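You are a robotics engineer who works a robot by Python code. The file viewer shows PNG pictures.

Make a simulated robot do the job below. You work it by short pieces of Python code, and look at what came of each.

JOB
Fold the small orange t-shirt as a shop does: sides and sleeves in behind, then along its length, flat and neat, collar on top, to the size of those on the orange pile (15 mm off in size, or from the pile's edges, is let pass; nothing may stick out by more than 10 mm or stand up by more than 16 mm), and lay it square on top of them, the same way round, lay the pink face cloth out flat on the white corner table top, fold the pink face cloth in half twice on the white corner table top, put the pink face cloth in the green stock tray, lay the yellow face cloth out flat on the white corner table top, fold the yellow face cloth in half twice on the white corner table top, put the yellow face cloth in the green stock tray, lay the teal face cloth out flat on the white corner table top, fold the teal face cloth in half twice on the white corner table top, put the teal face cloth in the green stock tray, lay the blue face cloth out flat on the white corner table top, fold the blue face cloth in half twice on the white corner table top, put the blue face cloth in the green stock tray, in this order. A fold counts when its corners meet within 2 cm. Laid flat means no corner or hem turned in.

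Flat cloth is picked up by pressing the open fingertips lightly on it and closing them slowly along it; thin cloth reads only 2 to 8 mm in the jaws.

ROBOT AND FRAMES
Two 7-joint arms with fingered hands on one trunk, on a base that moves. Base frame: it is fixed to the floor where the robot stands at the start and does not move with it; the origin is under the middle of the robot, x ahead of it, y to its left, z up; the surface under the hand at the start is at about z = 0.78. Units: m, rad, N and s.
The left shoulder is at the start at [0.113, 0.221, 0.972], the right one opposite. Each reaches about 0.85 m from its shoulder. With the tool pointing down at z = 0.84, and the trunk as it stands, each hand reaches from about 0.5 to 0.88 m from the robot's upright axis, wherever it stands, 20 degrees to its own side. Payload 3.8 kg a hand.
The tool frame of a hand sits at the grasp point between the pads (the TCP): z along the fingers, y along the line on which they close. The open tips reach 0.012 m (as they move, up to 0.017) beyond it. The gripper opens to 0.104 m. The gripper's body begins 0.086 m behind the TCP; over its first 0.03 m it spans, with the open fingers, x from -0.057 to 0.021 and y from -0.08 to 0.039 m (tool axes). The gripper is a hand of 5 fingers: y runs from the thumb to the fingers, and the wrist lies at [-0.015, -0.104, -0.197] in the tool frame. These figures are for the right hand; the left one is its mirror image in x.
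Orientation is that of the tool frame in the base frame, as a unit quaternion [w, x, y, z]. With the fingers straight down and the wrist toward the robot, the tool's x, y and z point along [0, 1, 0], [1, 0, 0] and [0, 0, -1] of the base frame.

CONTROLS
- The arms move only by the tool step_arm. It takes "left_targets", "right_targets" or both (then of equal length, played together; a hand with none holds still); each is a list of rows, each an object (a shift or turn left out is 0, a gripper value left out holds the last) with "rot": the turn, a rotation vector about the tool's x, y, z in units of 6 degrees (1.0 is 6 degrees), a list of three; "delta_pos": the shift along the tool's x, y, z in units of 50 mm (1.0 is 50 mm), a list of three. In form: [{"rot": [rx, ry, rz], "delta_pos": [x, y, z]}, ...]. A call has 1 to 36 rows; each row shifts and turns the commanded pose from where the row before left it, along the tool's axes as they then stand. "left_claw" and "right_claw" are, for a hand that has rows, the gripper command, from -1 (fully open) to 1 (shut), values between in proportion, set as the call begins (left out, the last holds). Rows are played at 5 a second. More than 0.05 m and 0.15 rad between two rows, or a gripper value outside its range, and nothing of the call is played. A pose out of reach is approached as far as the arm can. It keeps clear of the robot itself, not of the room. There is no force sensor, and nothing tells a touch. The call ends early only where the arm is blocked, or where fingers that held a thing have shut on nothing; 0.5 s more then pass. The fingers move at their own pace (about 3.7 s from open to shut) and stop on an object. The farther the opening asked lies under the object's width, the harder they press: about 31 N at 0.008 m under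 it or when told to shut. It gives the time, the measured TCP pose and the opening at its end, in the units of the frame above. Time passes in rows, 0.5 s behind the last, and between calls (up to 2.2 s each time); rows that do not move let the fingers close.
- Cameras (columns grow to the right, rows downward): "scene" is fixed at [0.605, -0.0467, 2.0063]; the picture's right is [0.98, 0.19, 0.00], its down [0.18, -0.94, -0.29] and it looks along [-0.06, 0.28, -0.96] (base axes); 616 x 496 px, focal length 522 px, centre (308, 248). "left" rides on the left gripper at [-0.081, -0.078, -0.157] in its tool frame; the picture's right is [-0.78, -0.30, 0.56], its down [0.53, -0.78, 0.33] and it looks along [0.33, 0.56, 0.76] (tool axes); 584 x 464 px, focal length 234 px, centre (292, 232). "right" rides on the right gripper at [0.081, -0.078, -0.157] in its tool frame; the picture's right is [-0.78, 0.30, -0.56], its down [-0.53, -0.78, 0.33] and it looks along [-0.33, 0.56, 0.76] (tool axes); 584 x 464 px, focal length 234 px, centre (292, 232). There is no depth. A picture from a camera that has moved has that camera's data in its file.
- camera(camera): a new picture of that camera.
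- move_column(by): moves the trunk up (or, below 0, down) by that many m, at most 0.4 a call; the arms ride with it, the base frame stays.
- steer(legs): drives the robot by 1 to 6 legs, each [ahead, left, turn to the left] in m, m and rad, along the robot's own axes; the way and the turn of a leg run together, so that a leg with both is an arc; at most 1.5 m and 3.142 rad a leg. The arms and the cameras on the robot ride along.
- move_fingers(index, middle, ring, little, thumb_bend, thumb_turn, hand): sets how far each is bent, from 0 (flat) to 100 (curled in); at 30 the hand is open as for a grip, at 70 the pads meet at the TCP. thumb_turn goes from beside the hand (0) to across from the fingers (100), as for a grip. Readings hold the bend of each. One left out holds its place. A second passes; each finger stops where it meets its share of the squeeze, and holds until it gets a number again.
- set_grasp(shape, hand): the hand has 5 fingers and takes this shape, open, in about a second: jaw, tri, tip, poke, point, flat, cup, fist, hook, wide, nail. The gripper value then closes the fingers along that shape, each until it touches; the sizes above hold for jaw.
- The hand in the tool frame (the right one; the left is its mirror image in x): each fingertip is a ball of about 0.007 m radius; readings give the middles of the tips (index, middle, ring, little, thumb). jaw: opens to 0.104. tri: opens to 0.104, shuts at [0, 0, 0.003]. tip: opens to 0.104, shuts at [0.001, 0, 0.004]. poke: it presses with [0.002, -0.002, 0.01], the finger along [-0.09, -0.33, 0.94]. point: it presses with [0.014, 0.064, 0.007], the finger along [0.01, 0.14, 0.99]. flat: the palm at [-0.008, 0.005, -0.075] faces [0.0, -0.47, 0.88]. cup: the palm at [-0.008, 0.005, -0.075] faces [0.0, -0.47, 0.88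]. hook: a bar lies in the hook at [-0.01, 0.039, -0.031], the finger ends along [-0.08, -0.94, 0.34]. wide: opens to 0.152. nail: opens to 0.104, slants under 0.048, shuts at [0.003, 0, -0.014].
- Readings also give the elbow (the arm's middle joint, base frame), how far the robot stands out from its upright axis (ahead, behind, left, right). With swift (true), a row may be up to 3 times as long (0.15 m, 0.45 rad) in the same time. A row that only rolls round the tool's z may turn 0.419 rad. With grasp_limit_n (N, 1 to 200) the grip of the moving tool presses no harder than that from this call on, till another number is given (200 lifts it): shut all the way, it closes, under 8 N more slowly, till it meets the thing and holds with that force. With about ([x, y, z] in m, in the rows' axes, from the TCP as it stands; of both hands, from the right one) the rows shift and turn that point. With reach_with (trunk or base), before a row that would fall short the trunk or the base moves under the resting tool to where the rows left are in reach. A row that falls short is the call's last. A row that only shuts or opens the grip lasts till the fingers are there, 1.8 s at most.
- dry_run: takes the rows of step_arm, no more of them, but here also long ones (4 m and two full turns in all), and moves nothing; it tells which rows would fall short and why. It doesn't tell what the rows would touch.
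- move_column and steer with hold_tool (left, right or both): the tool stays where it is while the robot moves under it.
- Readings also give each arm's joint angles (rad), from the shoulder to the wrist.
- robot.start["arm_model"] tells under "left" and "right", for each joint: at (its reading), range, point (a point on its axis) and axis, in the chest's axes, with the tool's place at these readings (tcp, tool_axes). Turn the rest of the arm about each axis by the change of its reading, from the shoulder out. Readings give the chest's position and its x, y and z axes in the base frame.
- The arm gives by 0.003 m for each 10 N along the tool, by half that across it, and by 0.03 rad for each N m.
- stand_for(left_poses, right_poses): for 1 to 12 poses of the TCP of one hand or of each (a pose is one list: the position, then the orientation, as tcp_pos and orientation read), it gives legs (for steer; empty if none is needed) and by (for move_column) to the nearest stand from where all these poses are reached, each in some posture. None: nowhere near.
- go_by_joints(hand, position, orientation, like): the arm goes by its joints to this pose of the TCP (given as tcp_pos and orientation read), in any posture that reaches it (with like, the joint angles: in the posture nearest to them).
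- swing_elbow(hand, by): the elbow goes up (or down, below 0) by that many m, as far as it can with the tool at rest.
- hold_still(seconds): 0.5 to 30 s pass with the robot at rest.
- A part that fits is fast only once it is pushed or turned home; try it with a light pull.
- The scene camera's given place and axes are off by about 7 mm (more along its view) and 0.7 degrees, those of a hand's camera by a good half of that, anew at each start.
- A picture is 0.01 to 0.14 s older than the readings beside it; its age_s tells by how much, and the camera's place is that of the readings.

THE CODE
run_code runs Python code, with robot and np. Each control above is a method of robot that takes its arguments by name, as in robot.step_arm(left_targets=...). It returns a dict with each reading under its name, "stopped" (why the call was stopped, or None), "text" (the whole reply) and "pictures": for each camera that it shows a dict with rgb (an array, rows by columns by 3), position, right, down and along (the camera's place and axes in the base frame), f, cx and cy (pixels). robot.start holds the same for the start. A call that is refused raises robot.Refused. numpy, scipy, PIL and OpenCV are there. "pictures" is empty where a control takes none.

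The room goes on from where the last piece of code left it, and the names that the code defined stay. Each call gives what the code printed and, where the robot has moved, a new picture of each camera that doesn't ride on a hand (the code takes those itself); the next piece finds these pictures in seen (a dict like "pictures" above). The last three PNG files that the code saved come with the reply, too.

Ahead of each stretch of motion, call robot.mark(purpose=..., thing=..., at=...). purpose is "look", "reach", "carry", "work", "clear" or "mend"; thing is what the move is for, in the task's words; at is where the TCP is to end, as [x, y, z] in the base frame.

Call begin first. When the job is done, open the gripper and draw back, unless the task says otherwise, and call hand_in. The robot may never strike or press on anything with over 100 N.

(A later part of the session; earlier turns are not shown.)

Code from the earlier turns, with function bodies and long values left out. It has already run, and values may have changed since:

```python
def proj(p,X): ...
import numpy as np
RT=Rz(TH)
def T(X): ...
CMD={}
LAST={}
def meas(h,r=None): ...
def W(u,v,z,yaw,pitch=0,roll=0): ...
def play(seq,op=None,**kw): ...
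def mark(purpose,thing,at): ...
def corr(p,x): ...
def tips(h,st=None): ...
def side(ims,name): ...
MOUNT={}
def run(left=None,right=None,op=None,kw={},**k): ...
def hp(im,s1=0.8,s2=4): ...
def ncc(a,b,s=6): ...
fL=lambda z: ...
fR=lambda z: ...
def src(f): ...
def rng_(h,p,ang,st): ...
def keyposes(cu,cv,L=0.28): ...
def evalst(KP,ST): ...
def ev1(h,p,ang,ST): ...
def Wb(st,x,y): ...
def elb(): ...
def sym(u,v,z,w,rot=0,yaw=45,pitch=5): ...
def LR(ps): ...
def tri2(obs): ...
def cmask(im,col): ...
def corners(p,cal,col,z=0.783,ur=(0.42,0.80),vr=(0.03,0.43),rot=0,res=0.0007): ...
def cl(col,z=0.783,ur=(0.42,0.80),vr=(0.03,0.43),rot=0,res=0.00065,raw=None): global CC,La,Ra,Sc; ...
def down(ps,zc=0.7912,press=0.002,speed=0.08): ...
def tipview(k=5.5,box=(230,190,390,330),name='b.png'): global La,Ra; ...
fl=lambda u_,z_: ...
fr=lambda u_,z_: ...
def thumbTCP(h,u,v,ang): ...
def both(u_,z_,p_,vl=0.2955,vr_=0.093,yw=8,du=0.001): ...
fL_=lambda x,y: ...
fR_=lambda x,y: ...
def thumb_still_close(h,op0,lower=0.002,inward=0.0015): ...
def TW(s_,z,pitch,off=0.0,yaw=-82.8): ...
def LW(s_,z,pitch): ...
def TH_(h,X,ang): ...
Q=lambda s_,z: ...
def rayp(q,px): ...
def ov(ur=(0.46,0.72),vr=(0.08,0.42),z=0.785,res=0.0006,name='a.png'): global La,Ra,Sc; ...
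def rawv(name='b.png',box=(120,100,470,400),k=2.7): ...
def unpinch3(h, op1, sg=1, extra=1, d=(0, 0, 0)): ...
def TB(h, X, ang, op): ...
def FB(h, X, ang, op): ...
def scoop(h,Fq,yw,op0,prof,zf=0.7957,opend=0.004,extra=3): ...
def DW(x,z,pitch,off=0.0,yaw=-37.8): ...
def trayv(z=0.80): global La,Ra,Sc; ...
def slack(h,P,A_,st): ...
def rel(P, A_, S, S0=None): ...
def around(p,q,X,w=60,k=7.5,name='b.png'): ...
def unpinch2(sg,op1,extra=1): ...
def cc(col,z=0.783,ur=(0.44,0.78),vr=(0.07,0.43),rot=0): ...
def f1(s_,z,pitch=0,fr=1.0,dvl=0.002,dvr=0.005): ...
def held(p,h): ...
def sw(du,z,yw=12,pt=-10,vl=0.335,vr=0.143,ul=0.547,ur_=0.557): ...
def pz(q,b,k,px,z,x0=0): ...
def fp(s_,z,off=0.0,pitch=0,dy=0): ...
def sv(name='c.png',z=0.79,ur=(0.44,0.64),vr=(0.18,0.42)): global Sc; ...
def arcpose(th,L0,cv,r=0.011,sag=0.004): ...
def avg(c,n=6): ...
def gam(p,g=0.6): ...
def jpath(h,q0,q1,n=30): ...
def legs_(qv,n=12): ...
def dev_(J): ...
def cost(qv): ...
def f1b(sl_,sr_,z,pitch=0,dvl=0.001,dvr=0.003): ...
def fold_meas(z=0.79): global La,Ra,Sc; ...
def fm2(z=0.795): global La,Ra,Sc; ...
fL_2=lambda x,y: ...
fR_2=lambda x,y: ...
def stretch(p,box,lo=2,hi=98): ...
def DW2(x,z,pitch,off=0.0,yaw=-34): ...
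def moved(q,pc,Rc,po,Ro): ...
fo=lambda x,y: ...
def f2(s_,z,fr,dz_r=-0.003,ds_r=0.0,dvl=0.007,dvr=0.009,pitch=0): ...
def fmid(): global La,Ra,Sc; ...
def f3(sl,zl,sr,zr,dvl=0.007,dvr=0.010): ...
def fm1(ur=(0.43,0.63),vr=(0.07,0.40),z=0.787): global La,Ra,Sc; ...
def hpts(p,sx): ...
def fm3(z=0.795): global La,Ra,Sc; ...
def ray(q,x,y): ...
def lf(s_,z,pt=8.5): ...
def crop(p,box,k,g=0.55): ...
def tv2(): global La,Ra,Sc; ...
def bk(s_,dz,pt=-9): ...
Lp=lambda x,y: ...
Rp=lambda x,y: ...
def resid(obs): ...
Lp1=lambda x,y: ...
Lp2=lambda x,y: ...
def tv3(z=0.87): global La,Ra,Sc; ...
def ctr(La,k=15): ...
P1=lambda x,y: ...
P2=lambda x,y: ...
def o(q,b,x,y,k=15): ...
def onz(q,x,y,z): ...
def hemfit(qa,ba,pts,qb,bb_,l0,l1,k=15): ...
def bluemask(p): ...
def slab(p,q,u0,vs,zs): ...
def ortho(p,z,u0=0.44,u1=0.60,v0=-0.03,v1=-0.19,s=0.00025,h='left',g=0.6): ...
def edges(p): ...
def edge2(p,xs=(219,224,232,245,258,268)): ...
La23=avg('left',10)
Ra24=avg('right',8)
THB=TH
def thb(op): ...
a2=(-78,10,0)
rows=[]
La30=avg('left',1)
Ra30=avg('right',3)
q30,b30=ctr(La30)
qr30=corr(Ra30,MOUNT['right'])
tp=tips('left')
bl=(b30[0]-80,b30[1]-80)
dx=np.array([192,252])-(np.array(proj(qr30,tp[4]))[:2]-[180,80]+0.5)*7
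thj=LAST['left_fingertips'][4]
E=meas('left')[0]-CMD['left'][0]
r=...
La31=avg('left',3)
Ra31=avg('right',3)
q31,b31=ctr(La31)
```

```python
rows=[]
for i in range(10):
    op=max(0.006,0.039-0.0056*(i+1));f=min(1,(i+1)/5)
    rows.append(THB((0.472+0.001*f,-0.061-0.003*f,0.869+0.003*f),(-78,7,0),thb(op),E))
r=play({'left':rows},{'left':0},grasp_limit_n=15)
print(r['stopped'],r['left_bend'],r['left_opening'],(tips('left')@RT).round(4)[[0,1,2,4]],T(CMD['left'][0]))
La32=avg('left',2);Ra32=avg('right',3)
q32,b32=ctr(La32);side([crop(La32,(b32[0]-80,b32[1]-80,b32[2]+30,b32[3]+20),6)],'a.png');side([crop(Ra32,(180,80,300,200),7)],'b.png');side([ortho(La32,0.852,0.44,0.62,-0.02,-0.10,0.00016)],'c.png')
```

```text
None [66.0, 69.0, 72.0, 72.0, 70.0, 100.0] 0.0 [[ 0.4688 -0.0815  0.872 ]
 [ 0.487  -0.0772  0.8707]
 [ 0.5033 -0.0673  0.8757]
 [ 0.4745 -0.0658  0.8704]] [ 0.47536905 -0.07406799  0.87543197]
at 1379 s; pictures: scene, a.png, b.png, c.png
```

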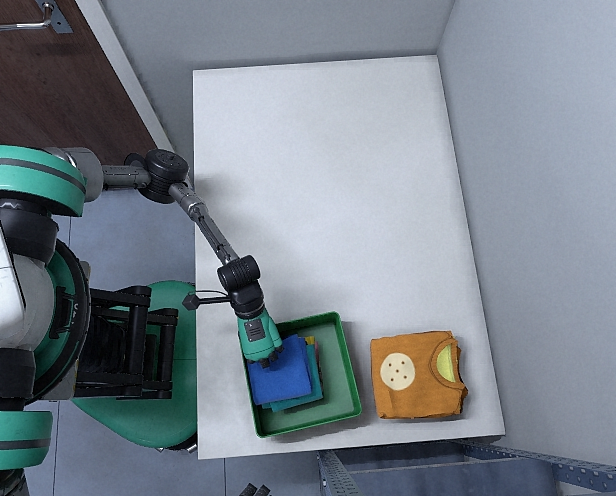

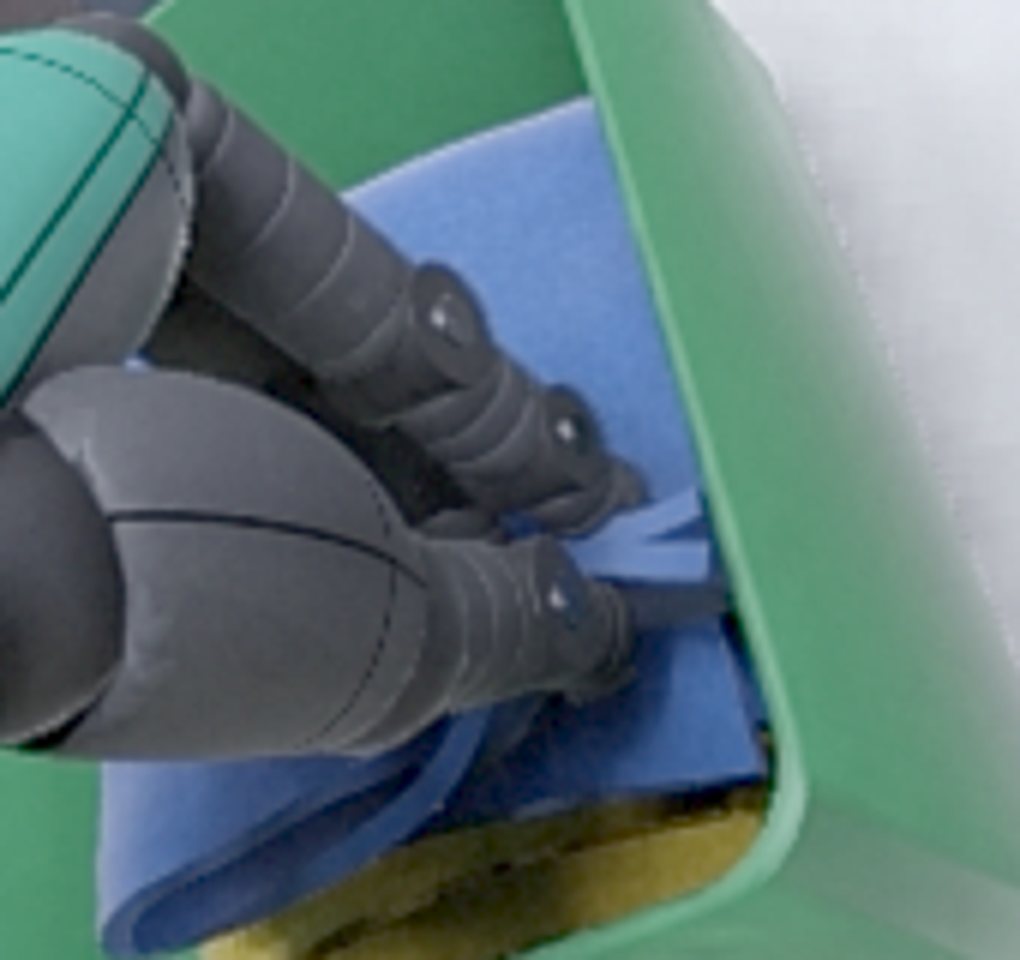

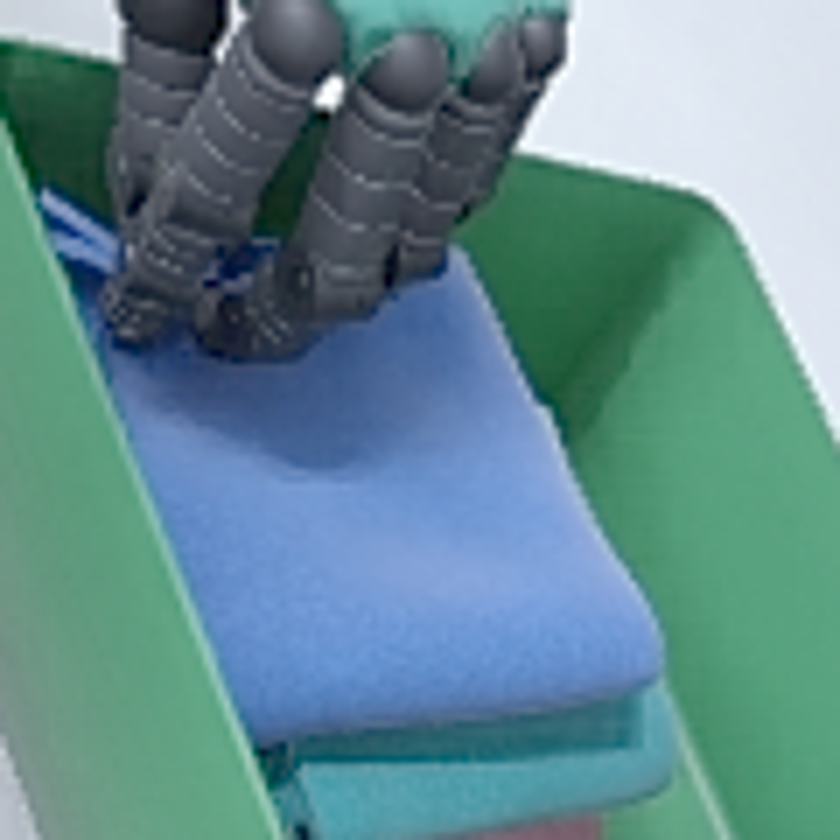

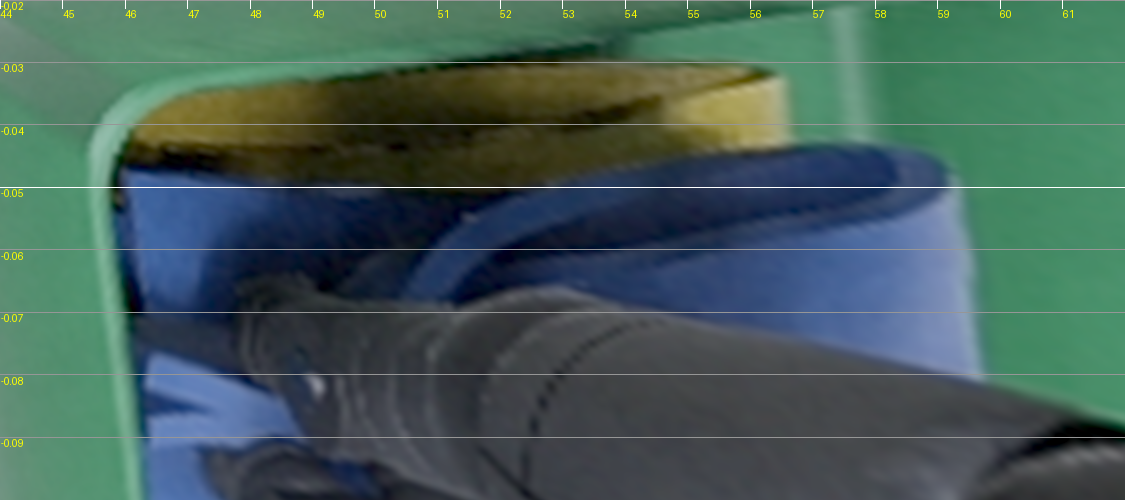

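```python
p0=T(CMD['left'][0]).copy()
mark('mend','blue face cloth',W(p0[0]+0.016,p0[1]-0.003,p0[2]+0.008,-78,7))
r=run(left=[W(p0[0]+0.002,p0[1]-0.002,p0[2]+0.008,-78,7),W(p0[0]+0.016,p0[1]-0.003,p0[2]+0.010,-78,7)],speed=0.018)
print(r['stopped'],r['left_bend'],r['left_opening'],(tips('left')@RT).round(4)[[0,1,2,4]],T(CMD['left'][0]))
La33=avg('left',4);Ra33=avg('right',4)
q33,b33=ctr(La33);side([crop(La33,(b33[0]-80,b33[1]-80,b33[2]+30,b33[3]+20),6)],'a.png');side([crop(Ra24,(180,100,300,220),6),crop(Ra33,(180,100,300,220),6)],'b.png');side([ortho(La33,0.852,0.44,0.62,-0.02,-0.10,0.00016)],'c.png')
```

```text
None [67.0, 69.0, 72.0, 72.0, 70.0, 100.0] 0.0 [[ 0.4824 -0.0834  0.8822]
 [ 0.5041 -0.0797  0.8811]
 [ 0.5187 -0.0703  0.8863]
 [ 0.4901 -0.0694  0.8805]] [ 0.49136905 -0.07706799  0.88543197]
at 1381 s; pictures: scene, a.png, b.png, c.png
```

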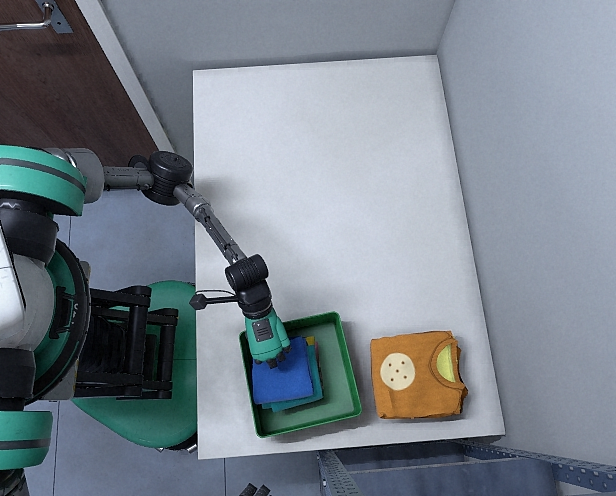

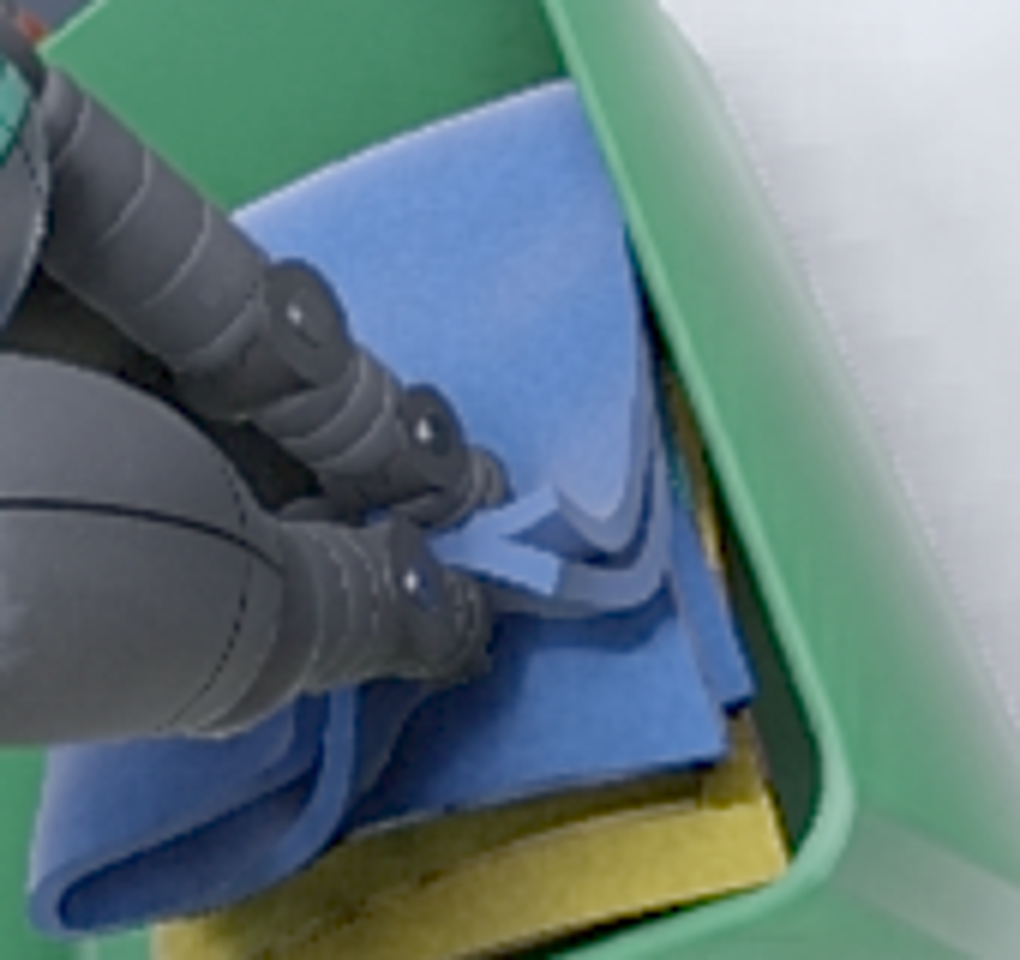

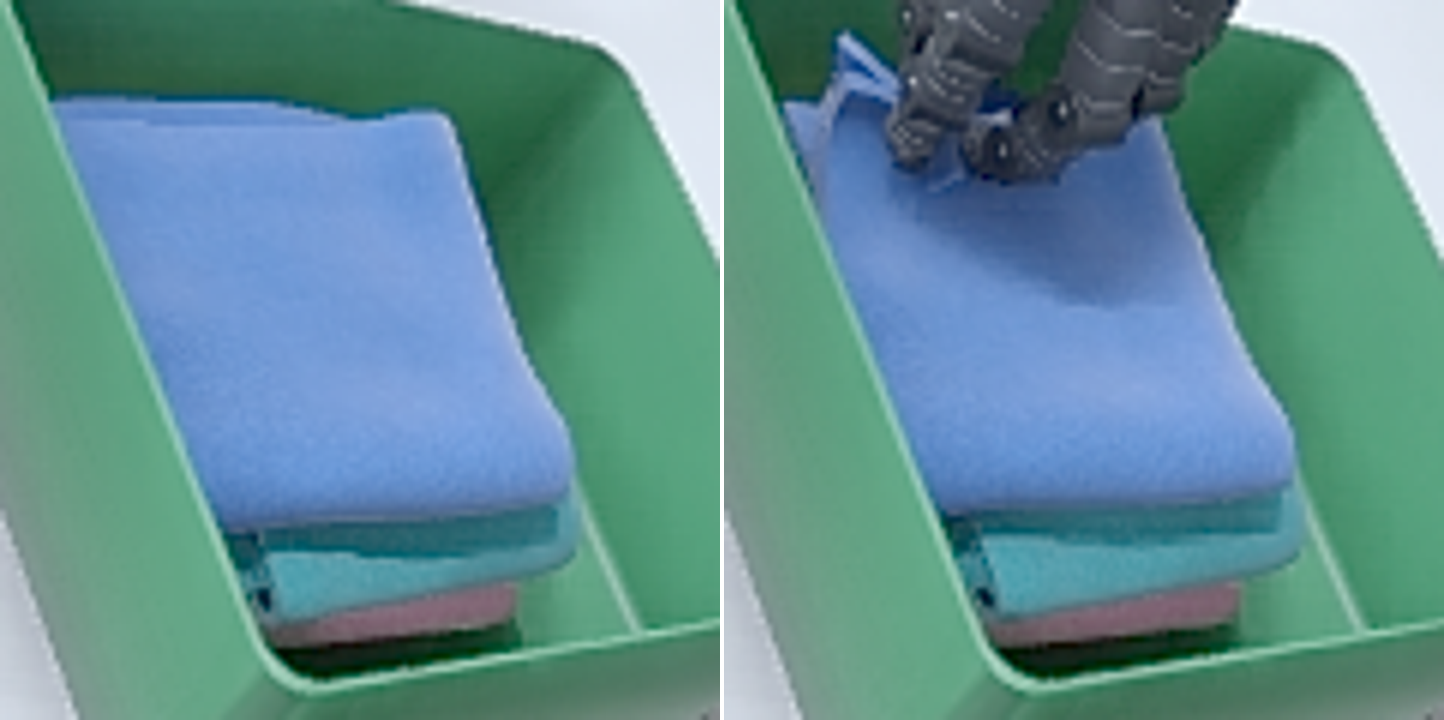

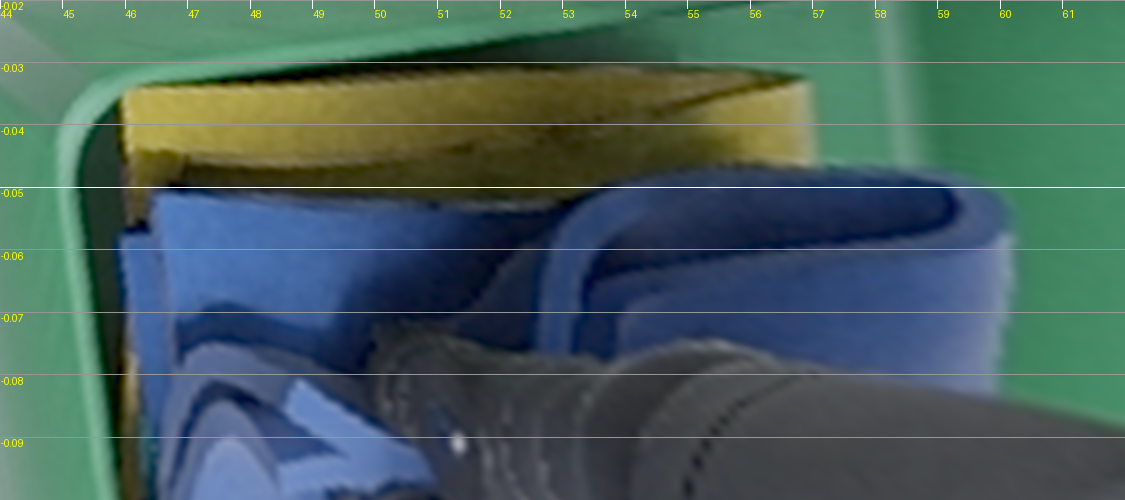

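```python
r=run(left=[W(p0[0]+0.029,p0[1]-0.002,p0[2]+0.006,-78,7)],speed=0.016)
print(r['stopped'],r['left_bend'],r['left_opening'],(tips('left')@RT).round(4)[[0,1,2,4]],T(CMD['left'][0]))
La34=avg('left',4);Ra34=avg('right',4)
q34,b34=ctr(La34);side([crop(La34,(b34[0]-90,b34[1]-80,b34[2]+20,b34[3]+20),6)],'a.png');side([crop(Ra33,(180,100,300,220),6),crop(Ra34,(180,100,300,220),6)],'b.png');side([ortho(La34,0.852,0.44,0.62,-0.02,-0.13,0.00016)],'c.png');print(T(np.array(q34['position'])))
```

```text
None [67.0, 69.0, 72.0, 72.0, 70.0, 100.0] 0.0 [[ 0.4957 -0.0825  0.8779]
 [ 0.5174 -0.0788  0.8768]
 [ 0.5321 -0.0693  0.882 ]
 [ 0.5034 -0.0684  0.8762]] [ 0.50436905 -0.07606799  0.88143197]
[0.40684352 0.00538043 1.02733686]
at 1382 s; pictures: scene, a.png, b.png, c.png
```

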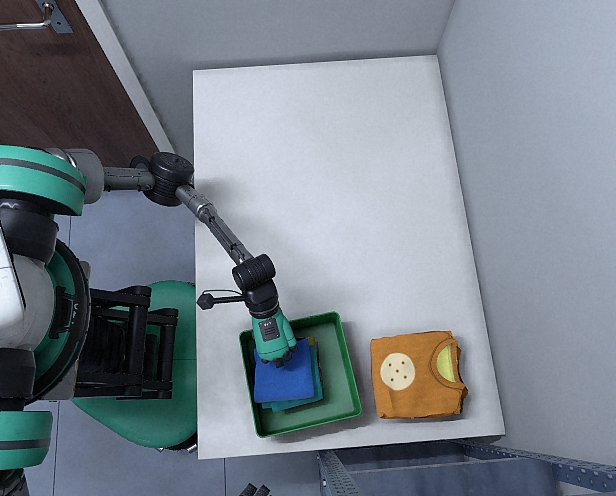

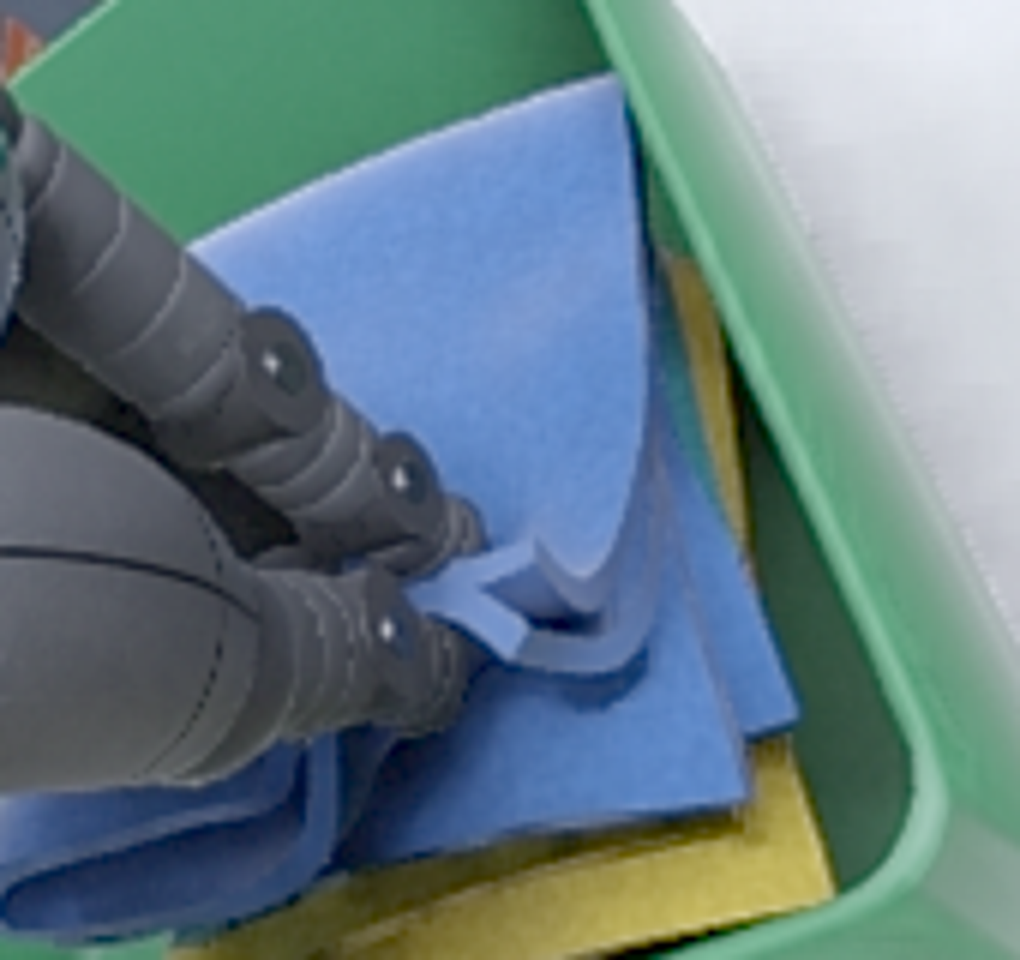

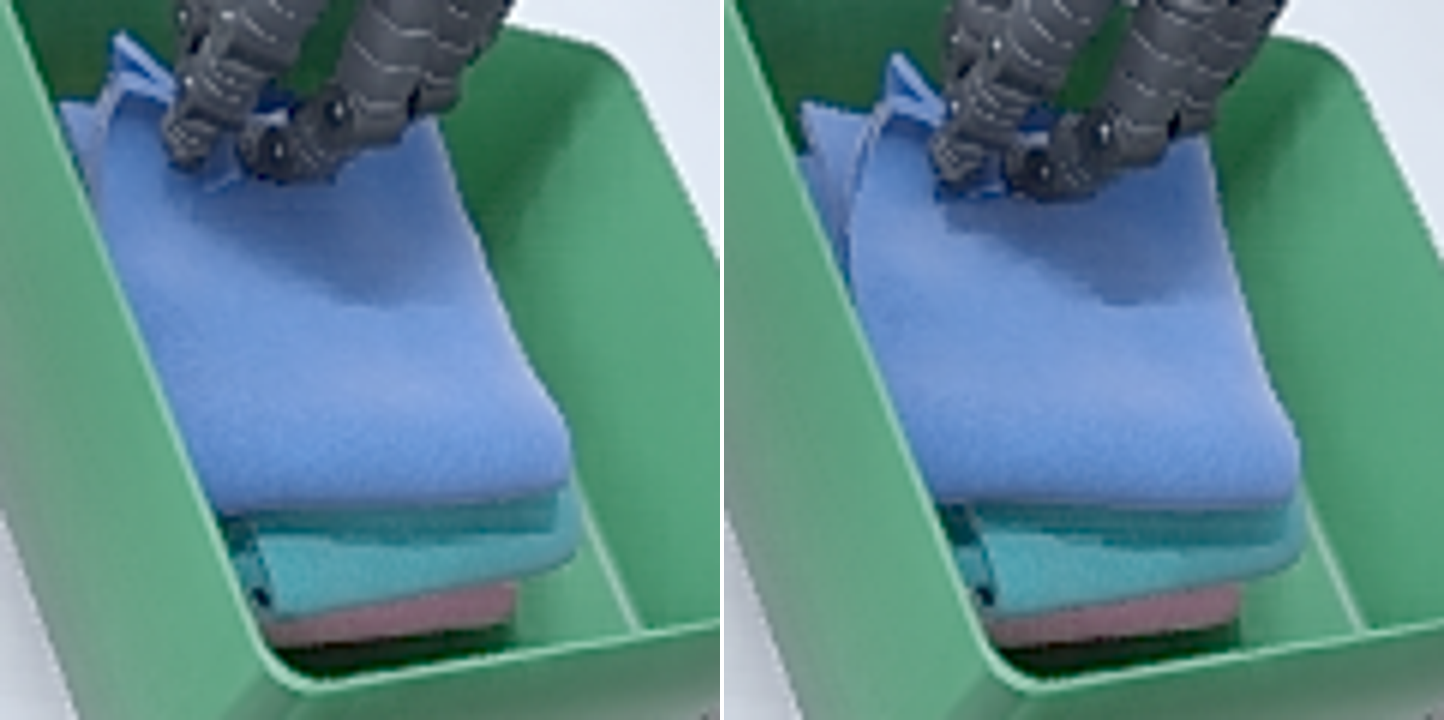

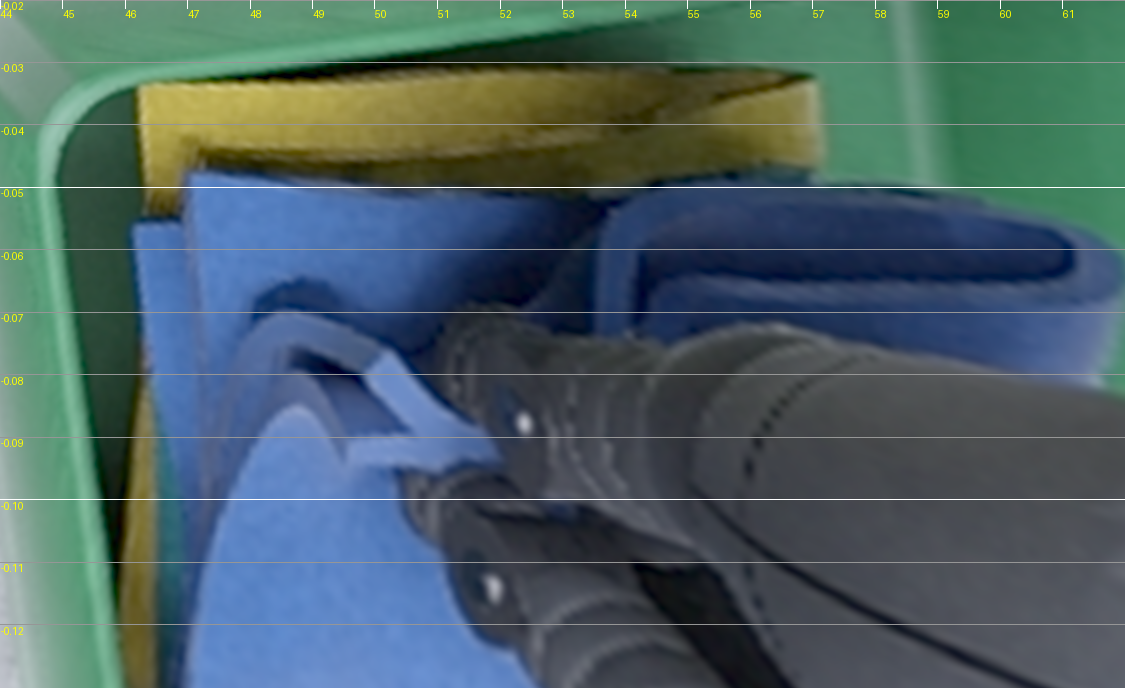

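```python
r=run(left=[W(p0[0]+0.027,p0[1]-0.008,p0[2]+0.005,-78,7)],speed=0.012)
print(r['stopped'],r['left_bend'],r['left_opening'],(tips('left')@RT).round(4)[[0,1,2,4]],T(CMD['left'][0]))
La35=avg('left',4);Ra35=avg('right',4)
side([crop(Ra24,(205,165,285,215),6),crop(Ra34,(205,165,285,215),6),crop(Ra35,(205,165,285,215),6)],'b.png');side([ortho(La35,0.852,0.44,0.62,-0.02,-0.13,0.00016)],'c.png');print(T(np.array(corr(La35,MOUNT['left'])['position'])))
side([ortho(La23,0.862,0.44,0.56,-0.13,-0.21,0.0002),ortho(La35,0.862,0.44,0.56,-0.13,-0.21,0.0002)],'a.png')
```

```text
None [67.0, 69.0, 72.0, 72.0, 70.0, 100.0] 0.0 [[ 0.4934 -0.0886  0.8775]
 [ 0.5151 -0.0849  0.8764]
 [ 0.5298 -0.0754  0.8816]
 [ 0.5011 -0.0745  0.8758]] [ 0.50236905 -0.08206799  0.88043197]
[ 4.04621002e-01 -7.47952507e-04  1.02673776e+00]
at 1383 s; pictures: scene, b.png, c.png, a.png
```

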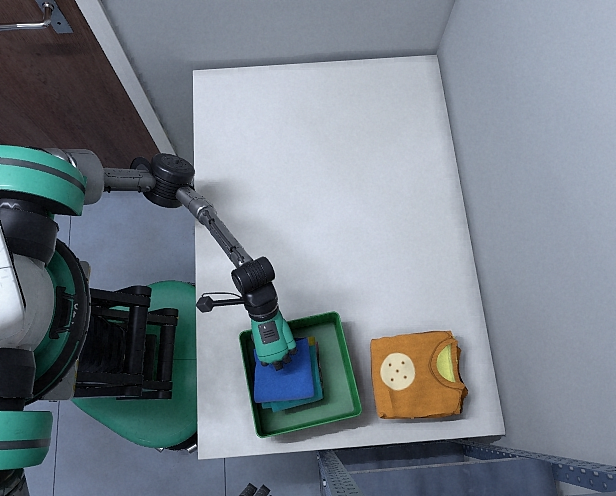

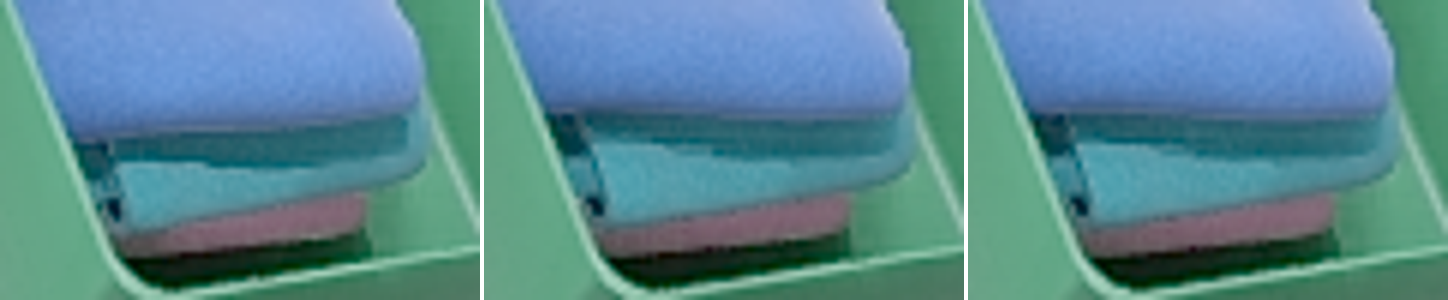

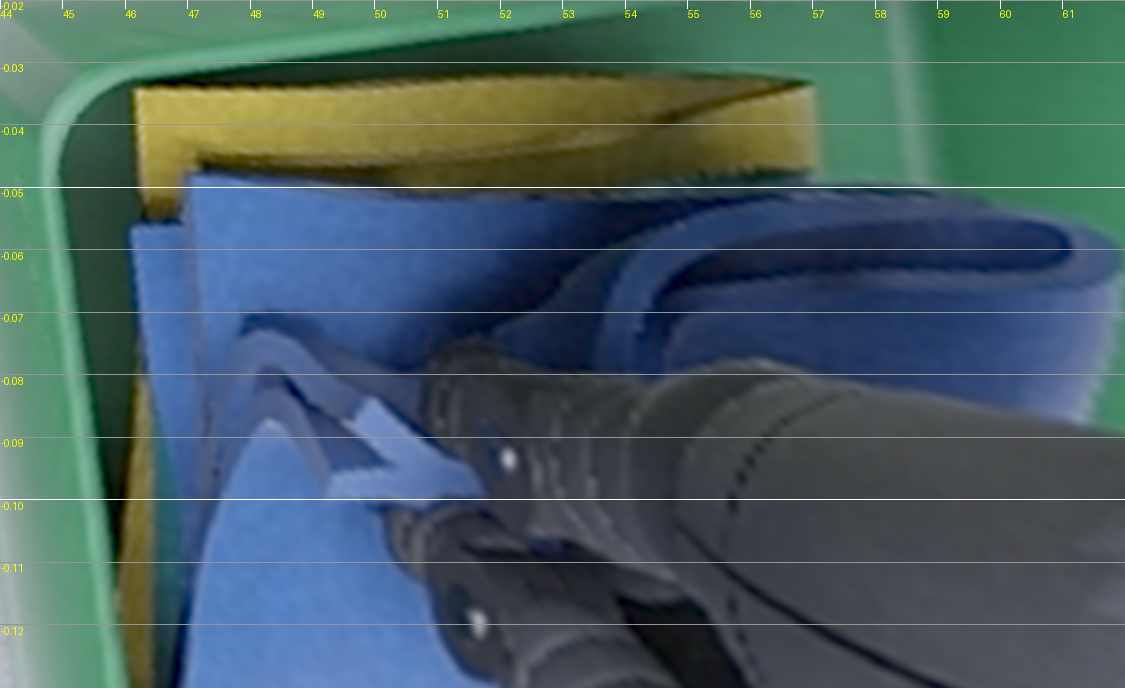

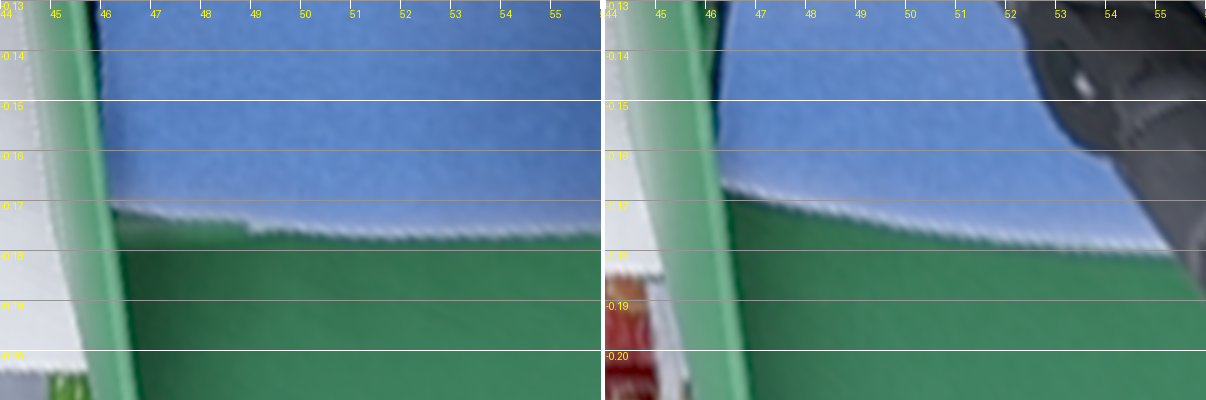

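```python
r=run(left=[W(0.502,-0.090,0.897,-78,9),W(0.502,-0.108,0.912,-78,14)],speed=0.03)
print(r['stopped'],r['left_bend'],r['left_opening'],(tips('left')@RT).round(4)[[0,1,2,4]],T(CMD['left'][0]))
La36=avg('left',4);Ra36=avg('right',4)
side([crop(Ra35,(180,100,300,220),6),crop(Ra36,(180,100,300,220),6)],'b.png');side([ortho(La36,0.852,0.44,0.62,-0.02,-0.19,0.00018)],'c.png');print(T(np.array(corr(La36,MOUNT['left'])['position'])))
```

```text
None [67.0, 69.0, 72.0, 72.0, 70.0, 100.0] 0.0 [[ 0.493  -0.1154  0.9093]
 [ 0.5148 -0.1119  0.9083]
 [ 0.5293 -0.1019  0.9126]
 [ 0.5009 -0.1017  0.906 ]] [ 0.502 -0.108  0.912]
[ 0.40138908 -0.00956522  1.04422893]
at 1385 s; pictures: scene, b.png, c.png
```

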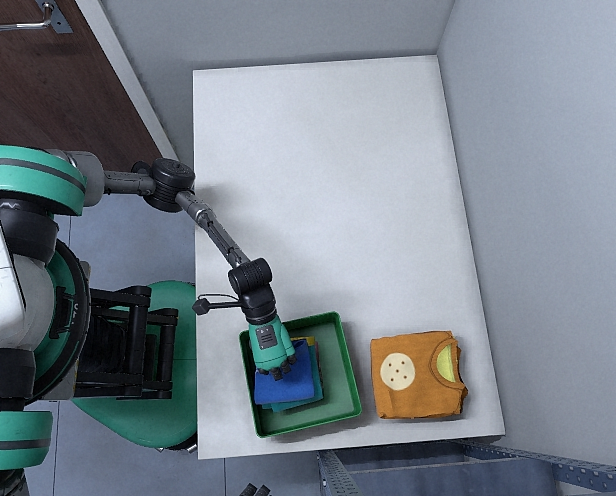

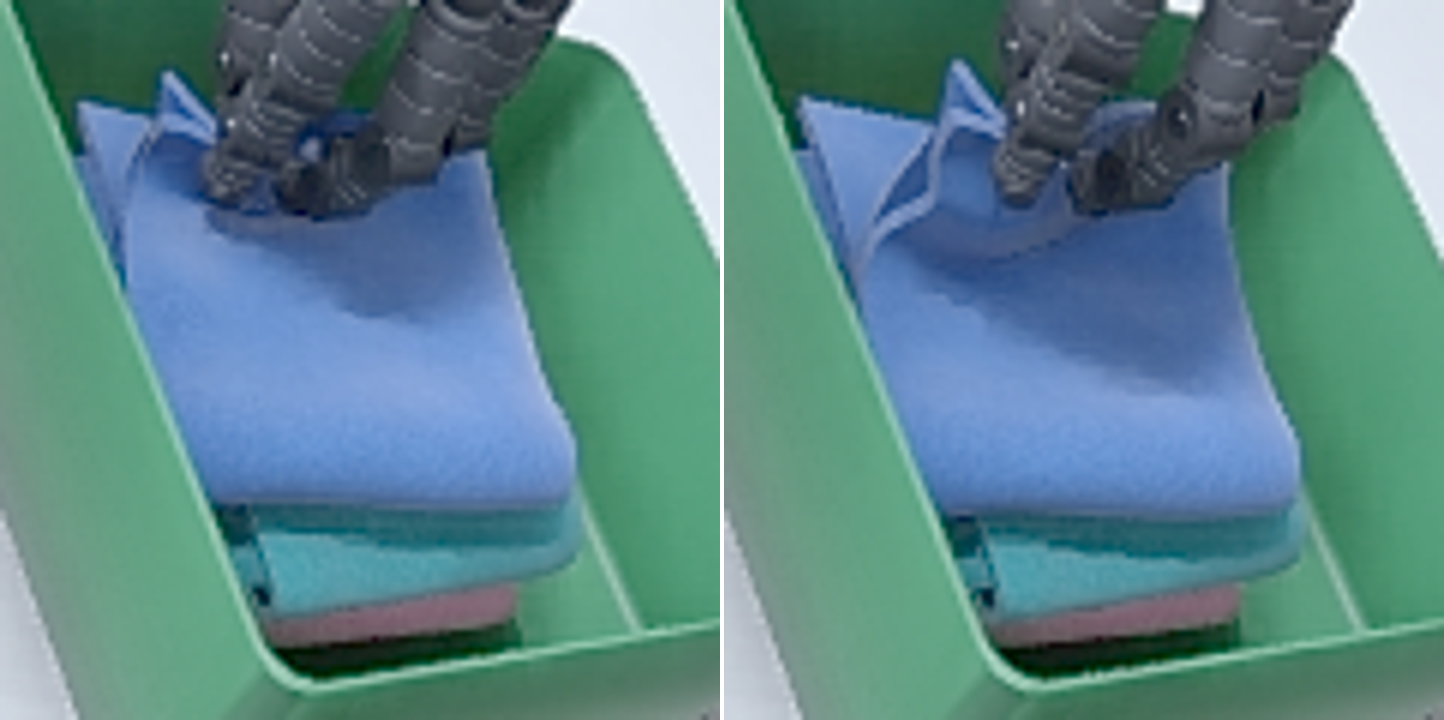

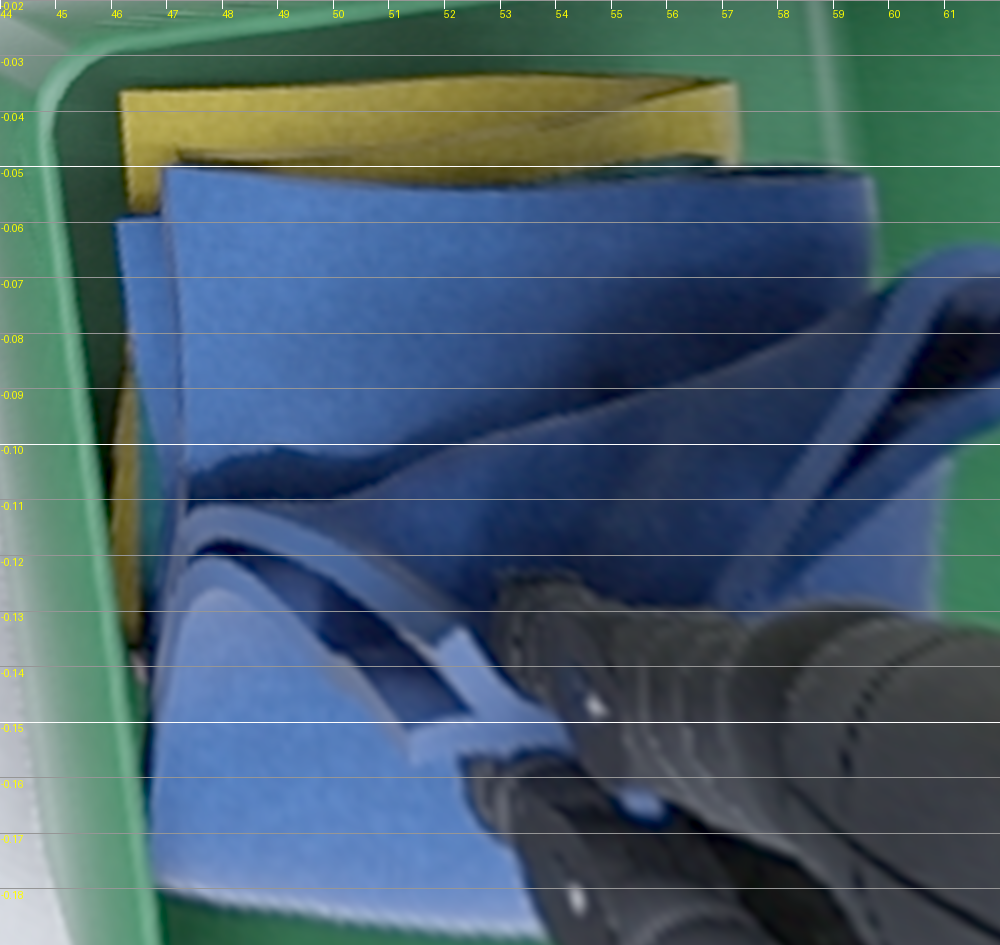

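```python
r=run(left=[W(0.501,-0.135,0.928,-78,18)],speed=0.03)
print(r['stopped'],r['left_bend'],r['left_opening'],(tips('left')@RT).round(4)[[0,1,2,4]],T(CMD['left'][0]))
La37=avg('left',4);Ra37=avg('right',4)
side([crop(Ra36,(180,100,300,220),6),crop(Ra37,(180,100,300,220),6)],'b.png');side([ortho(La37,0.852,0.44,0.62,-0.02,-0.20,0.00018)],'c.png');print(T(np.array(corr(La37,MOUNT['left'])['position'])))
```

```text
None [67.0, 69.0, 72.0, 72.0, 70.0, 100.0] 0.0 [[ 0.4927 -0.1425  0.925 ]
 [ 0.5145 -0.139   0.9241]
 [ 0.5289 -0.1287  0.9281]
 [ 0.5006 -0.129   0.921 ]] [ 0.501 -0.135  0.928]
[ 0.39791433 -0.0287886   1.05108789]
at 1387 s; pictures: scene, b.png, c.png
```

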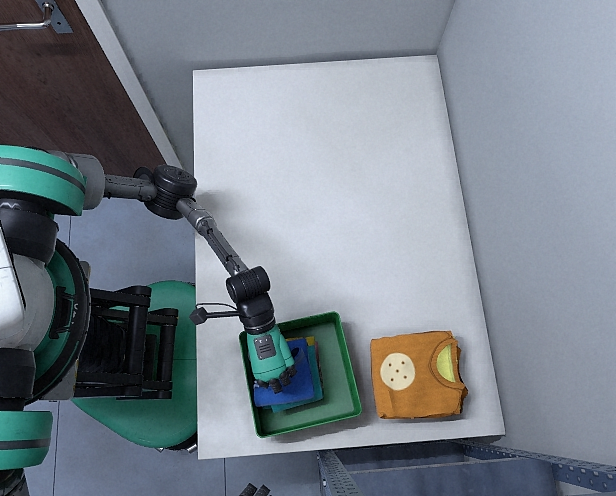

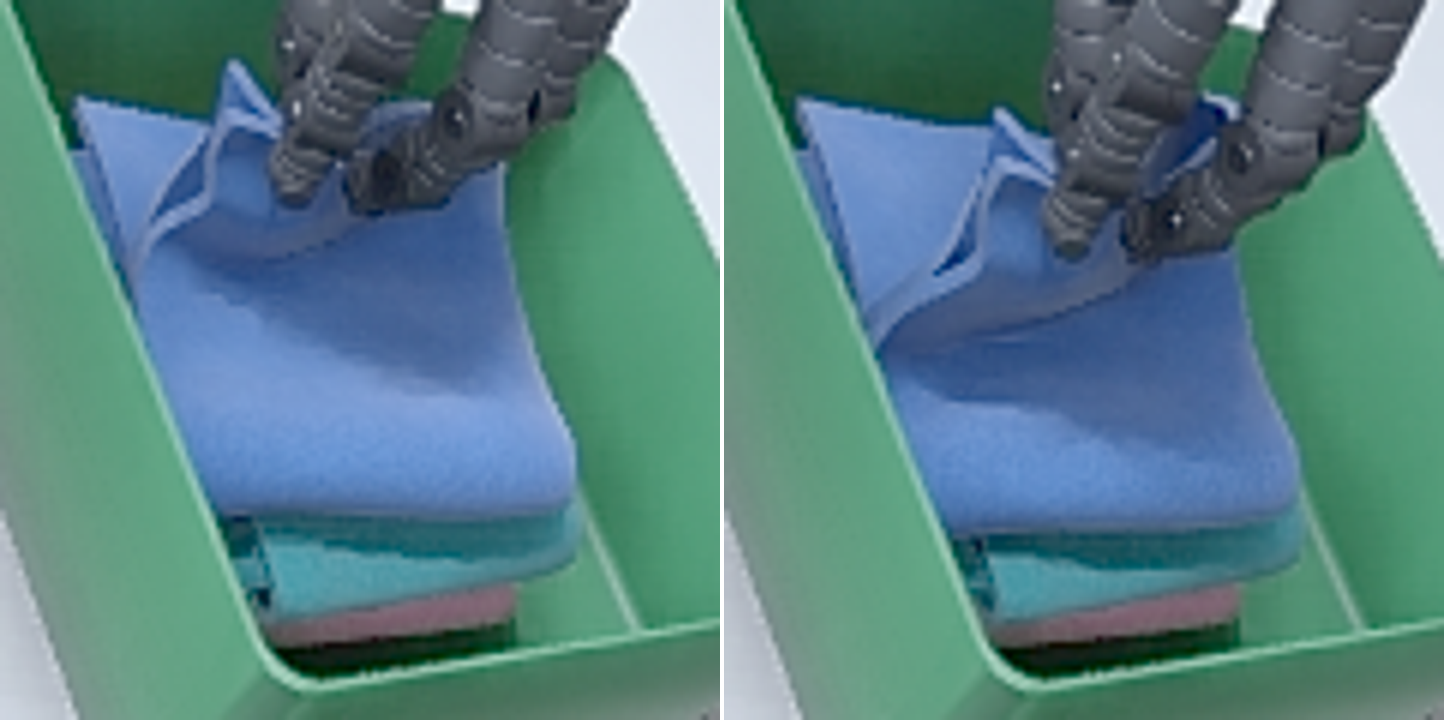

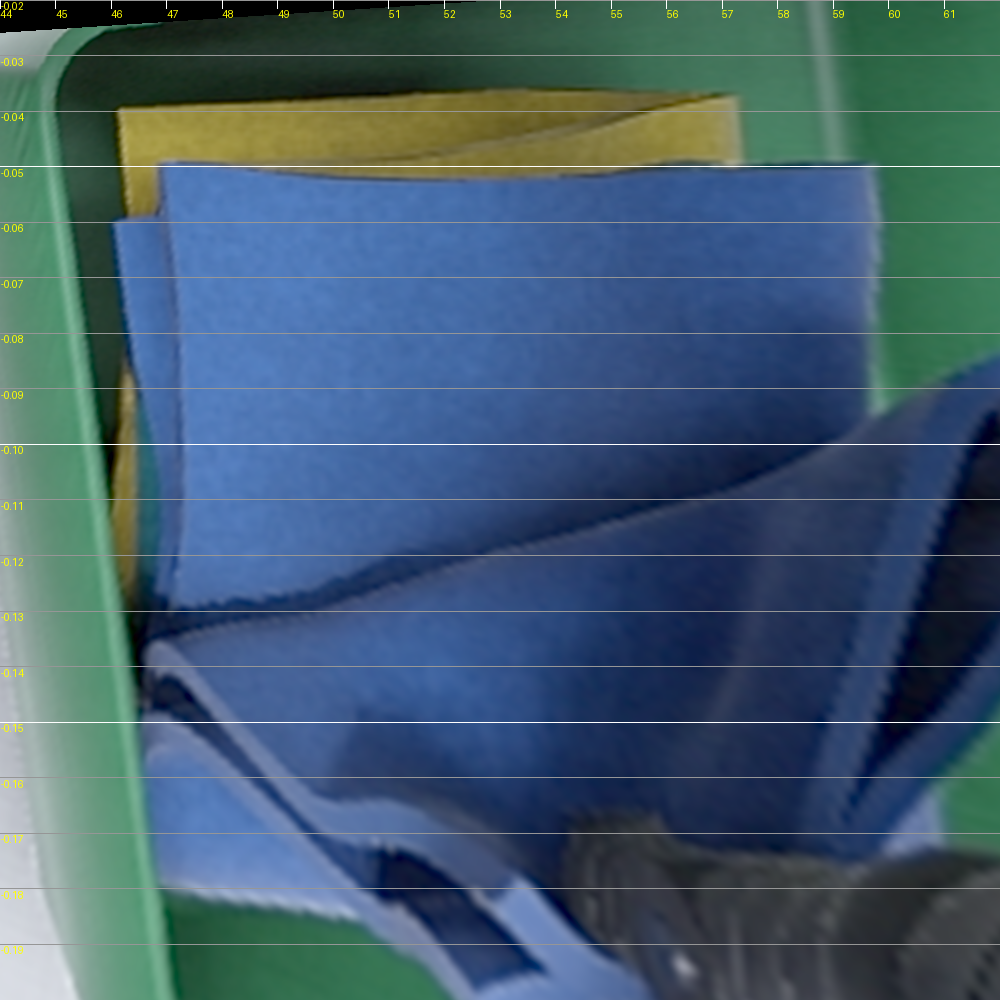

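```python
r=run(left=[W(0.502,-0.113,0.912,-78,14),W(0.502,-0.096,0.895,-78,9),W(0.502,-0.087,0.882,-78,7)],speed=0.035)
print(r['stopped'],r['left_bend'],r['left_opening'],(tips('left')@RT).round(4)[[0,1,2,4]],T(CMD['left'][0]))
La38=avg('left',4);Ra38=avg('right',4)
side([crop(Ra24,(205,165,285,215),6),crop(Ra35,(205,165,285,215),6),crop(Ra38,(205,165,285,215),6)],'b.png');side([ortho(La38,0.852,0.44,0.62,-0.02,-0.19,0.00018)],'c.png');print(T(np.array(corr(La38,MOUNT['left'])['position'])))
side([crop(Ra35,(180,100,300,220),6),crop(Ra38,(180,100,300,220),6)],'a.png')
```

```text
None [67.0, 69.0, 72.0, 72.0, 70.0, 100.0] 0.0 [[ 0.4934 -0.0934  0.8778]
 [ 0.5151 -0.0896  0.8766]
 [ 0.5298 -0.0802  0.8818]
 [ 0.5011 -0.0793  0.876 ]] [ 0.502 -0.087  0.882]
[ 0.404443   -0.00547509  1.02703049]
at 1390 s; pictures: scene, b.png, c.png, a.png
```

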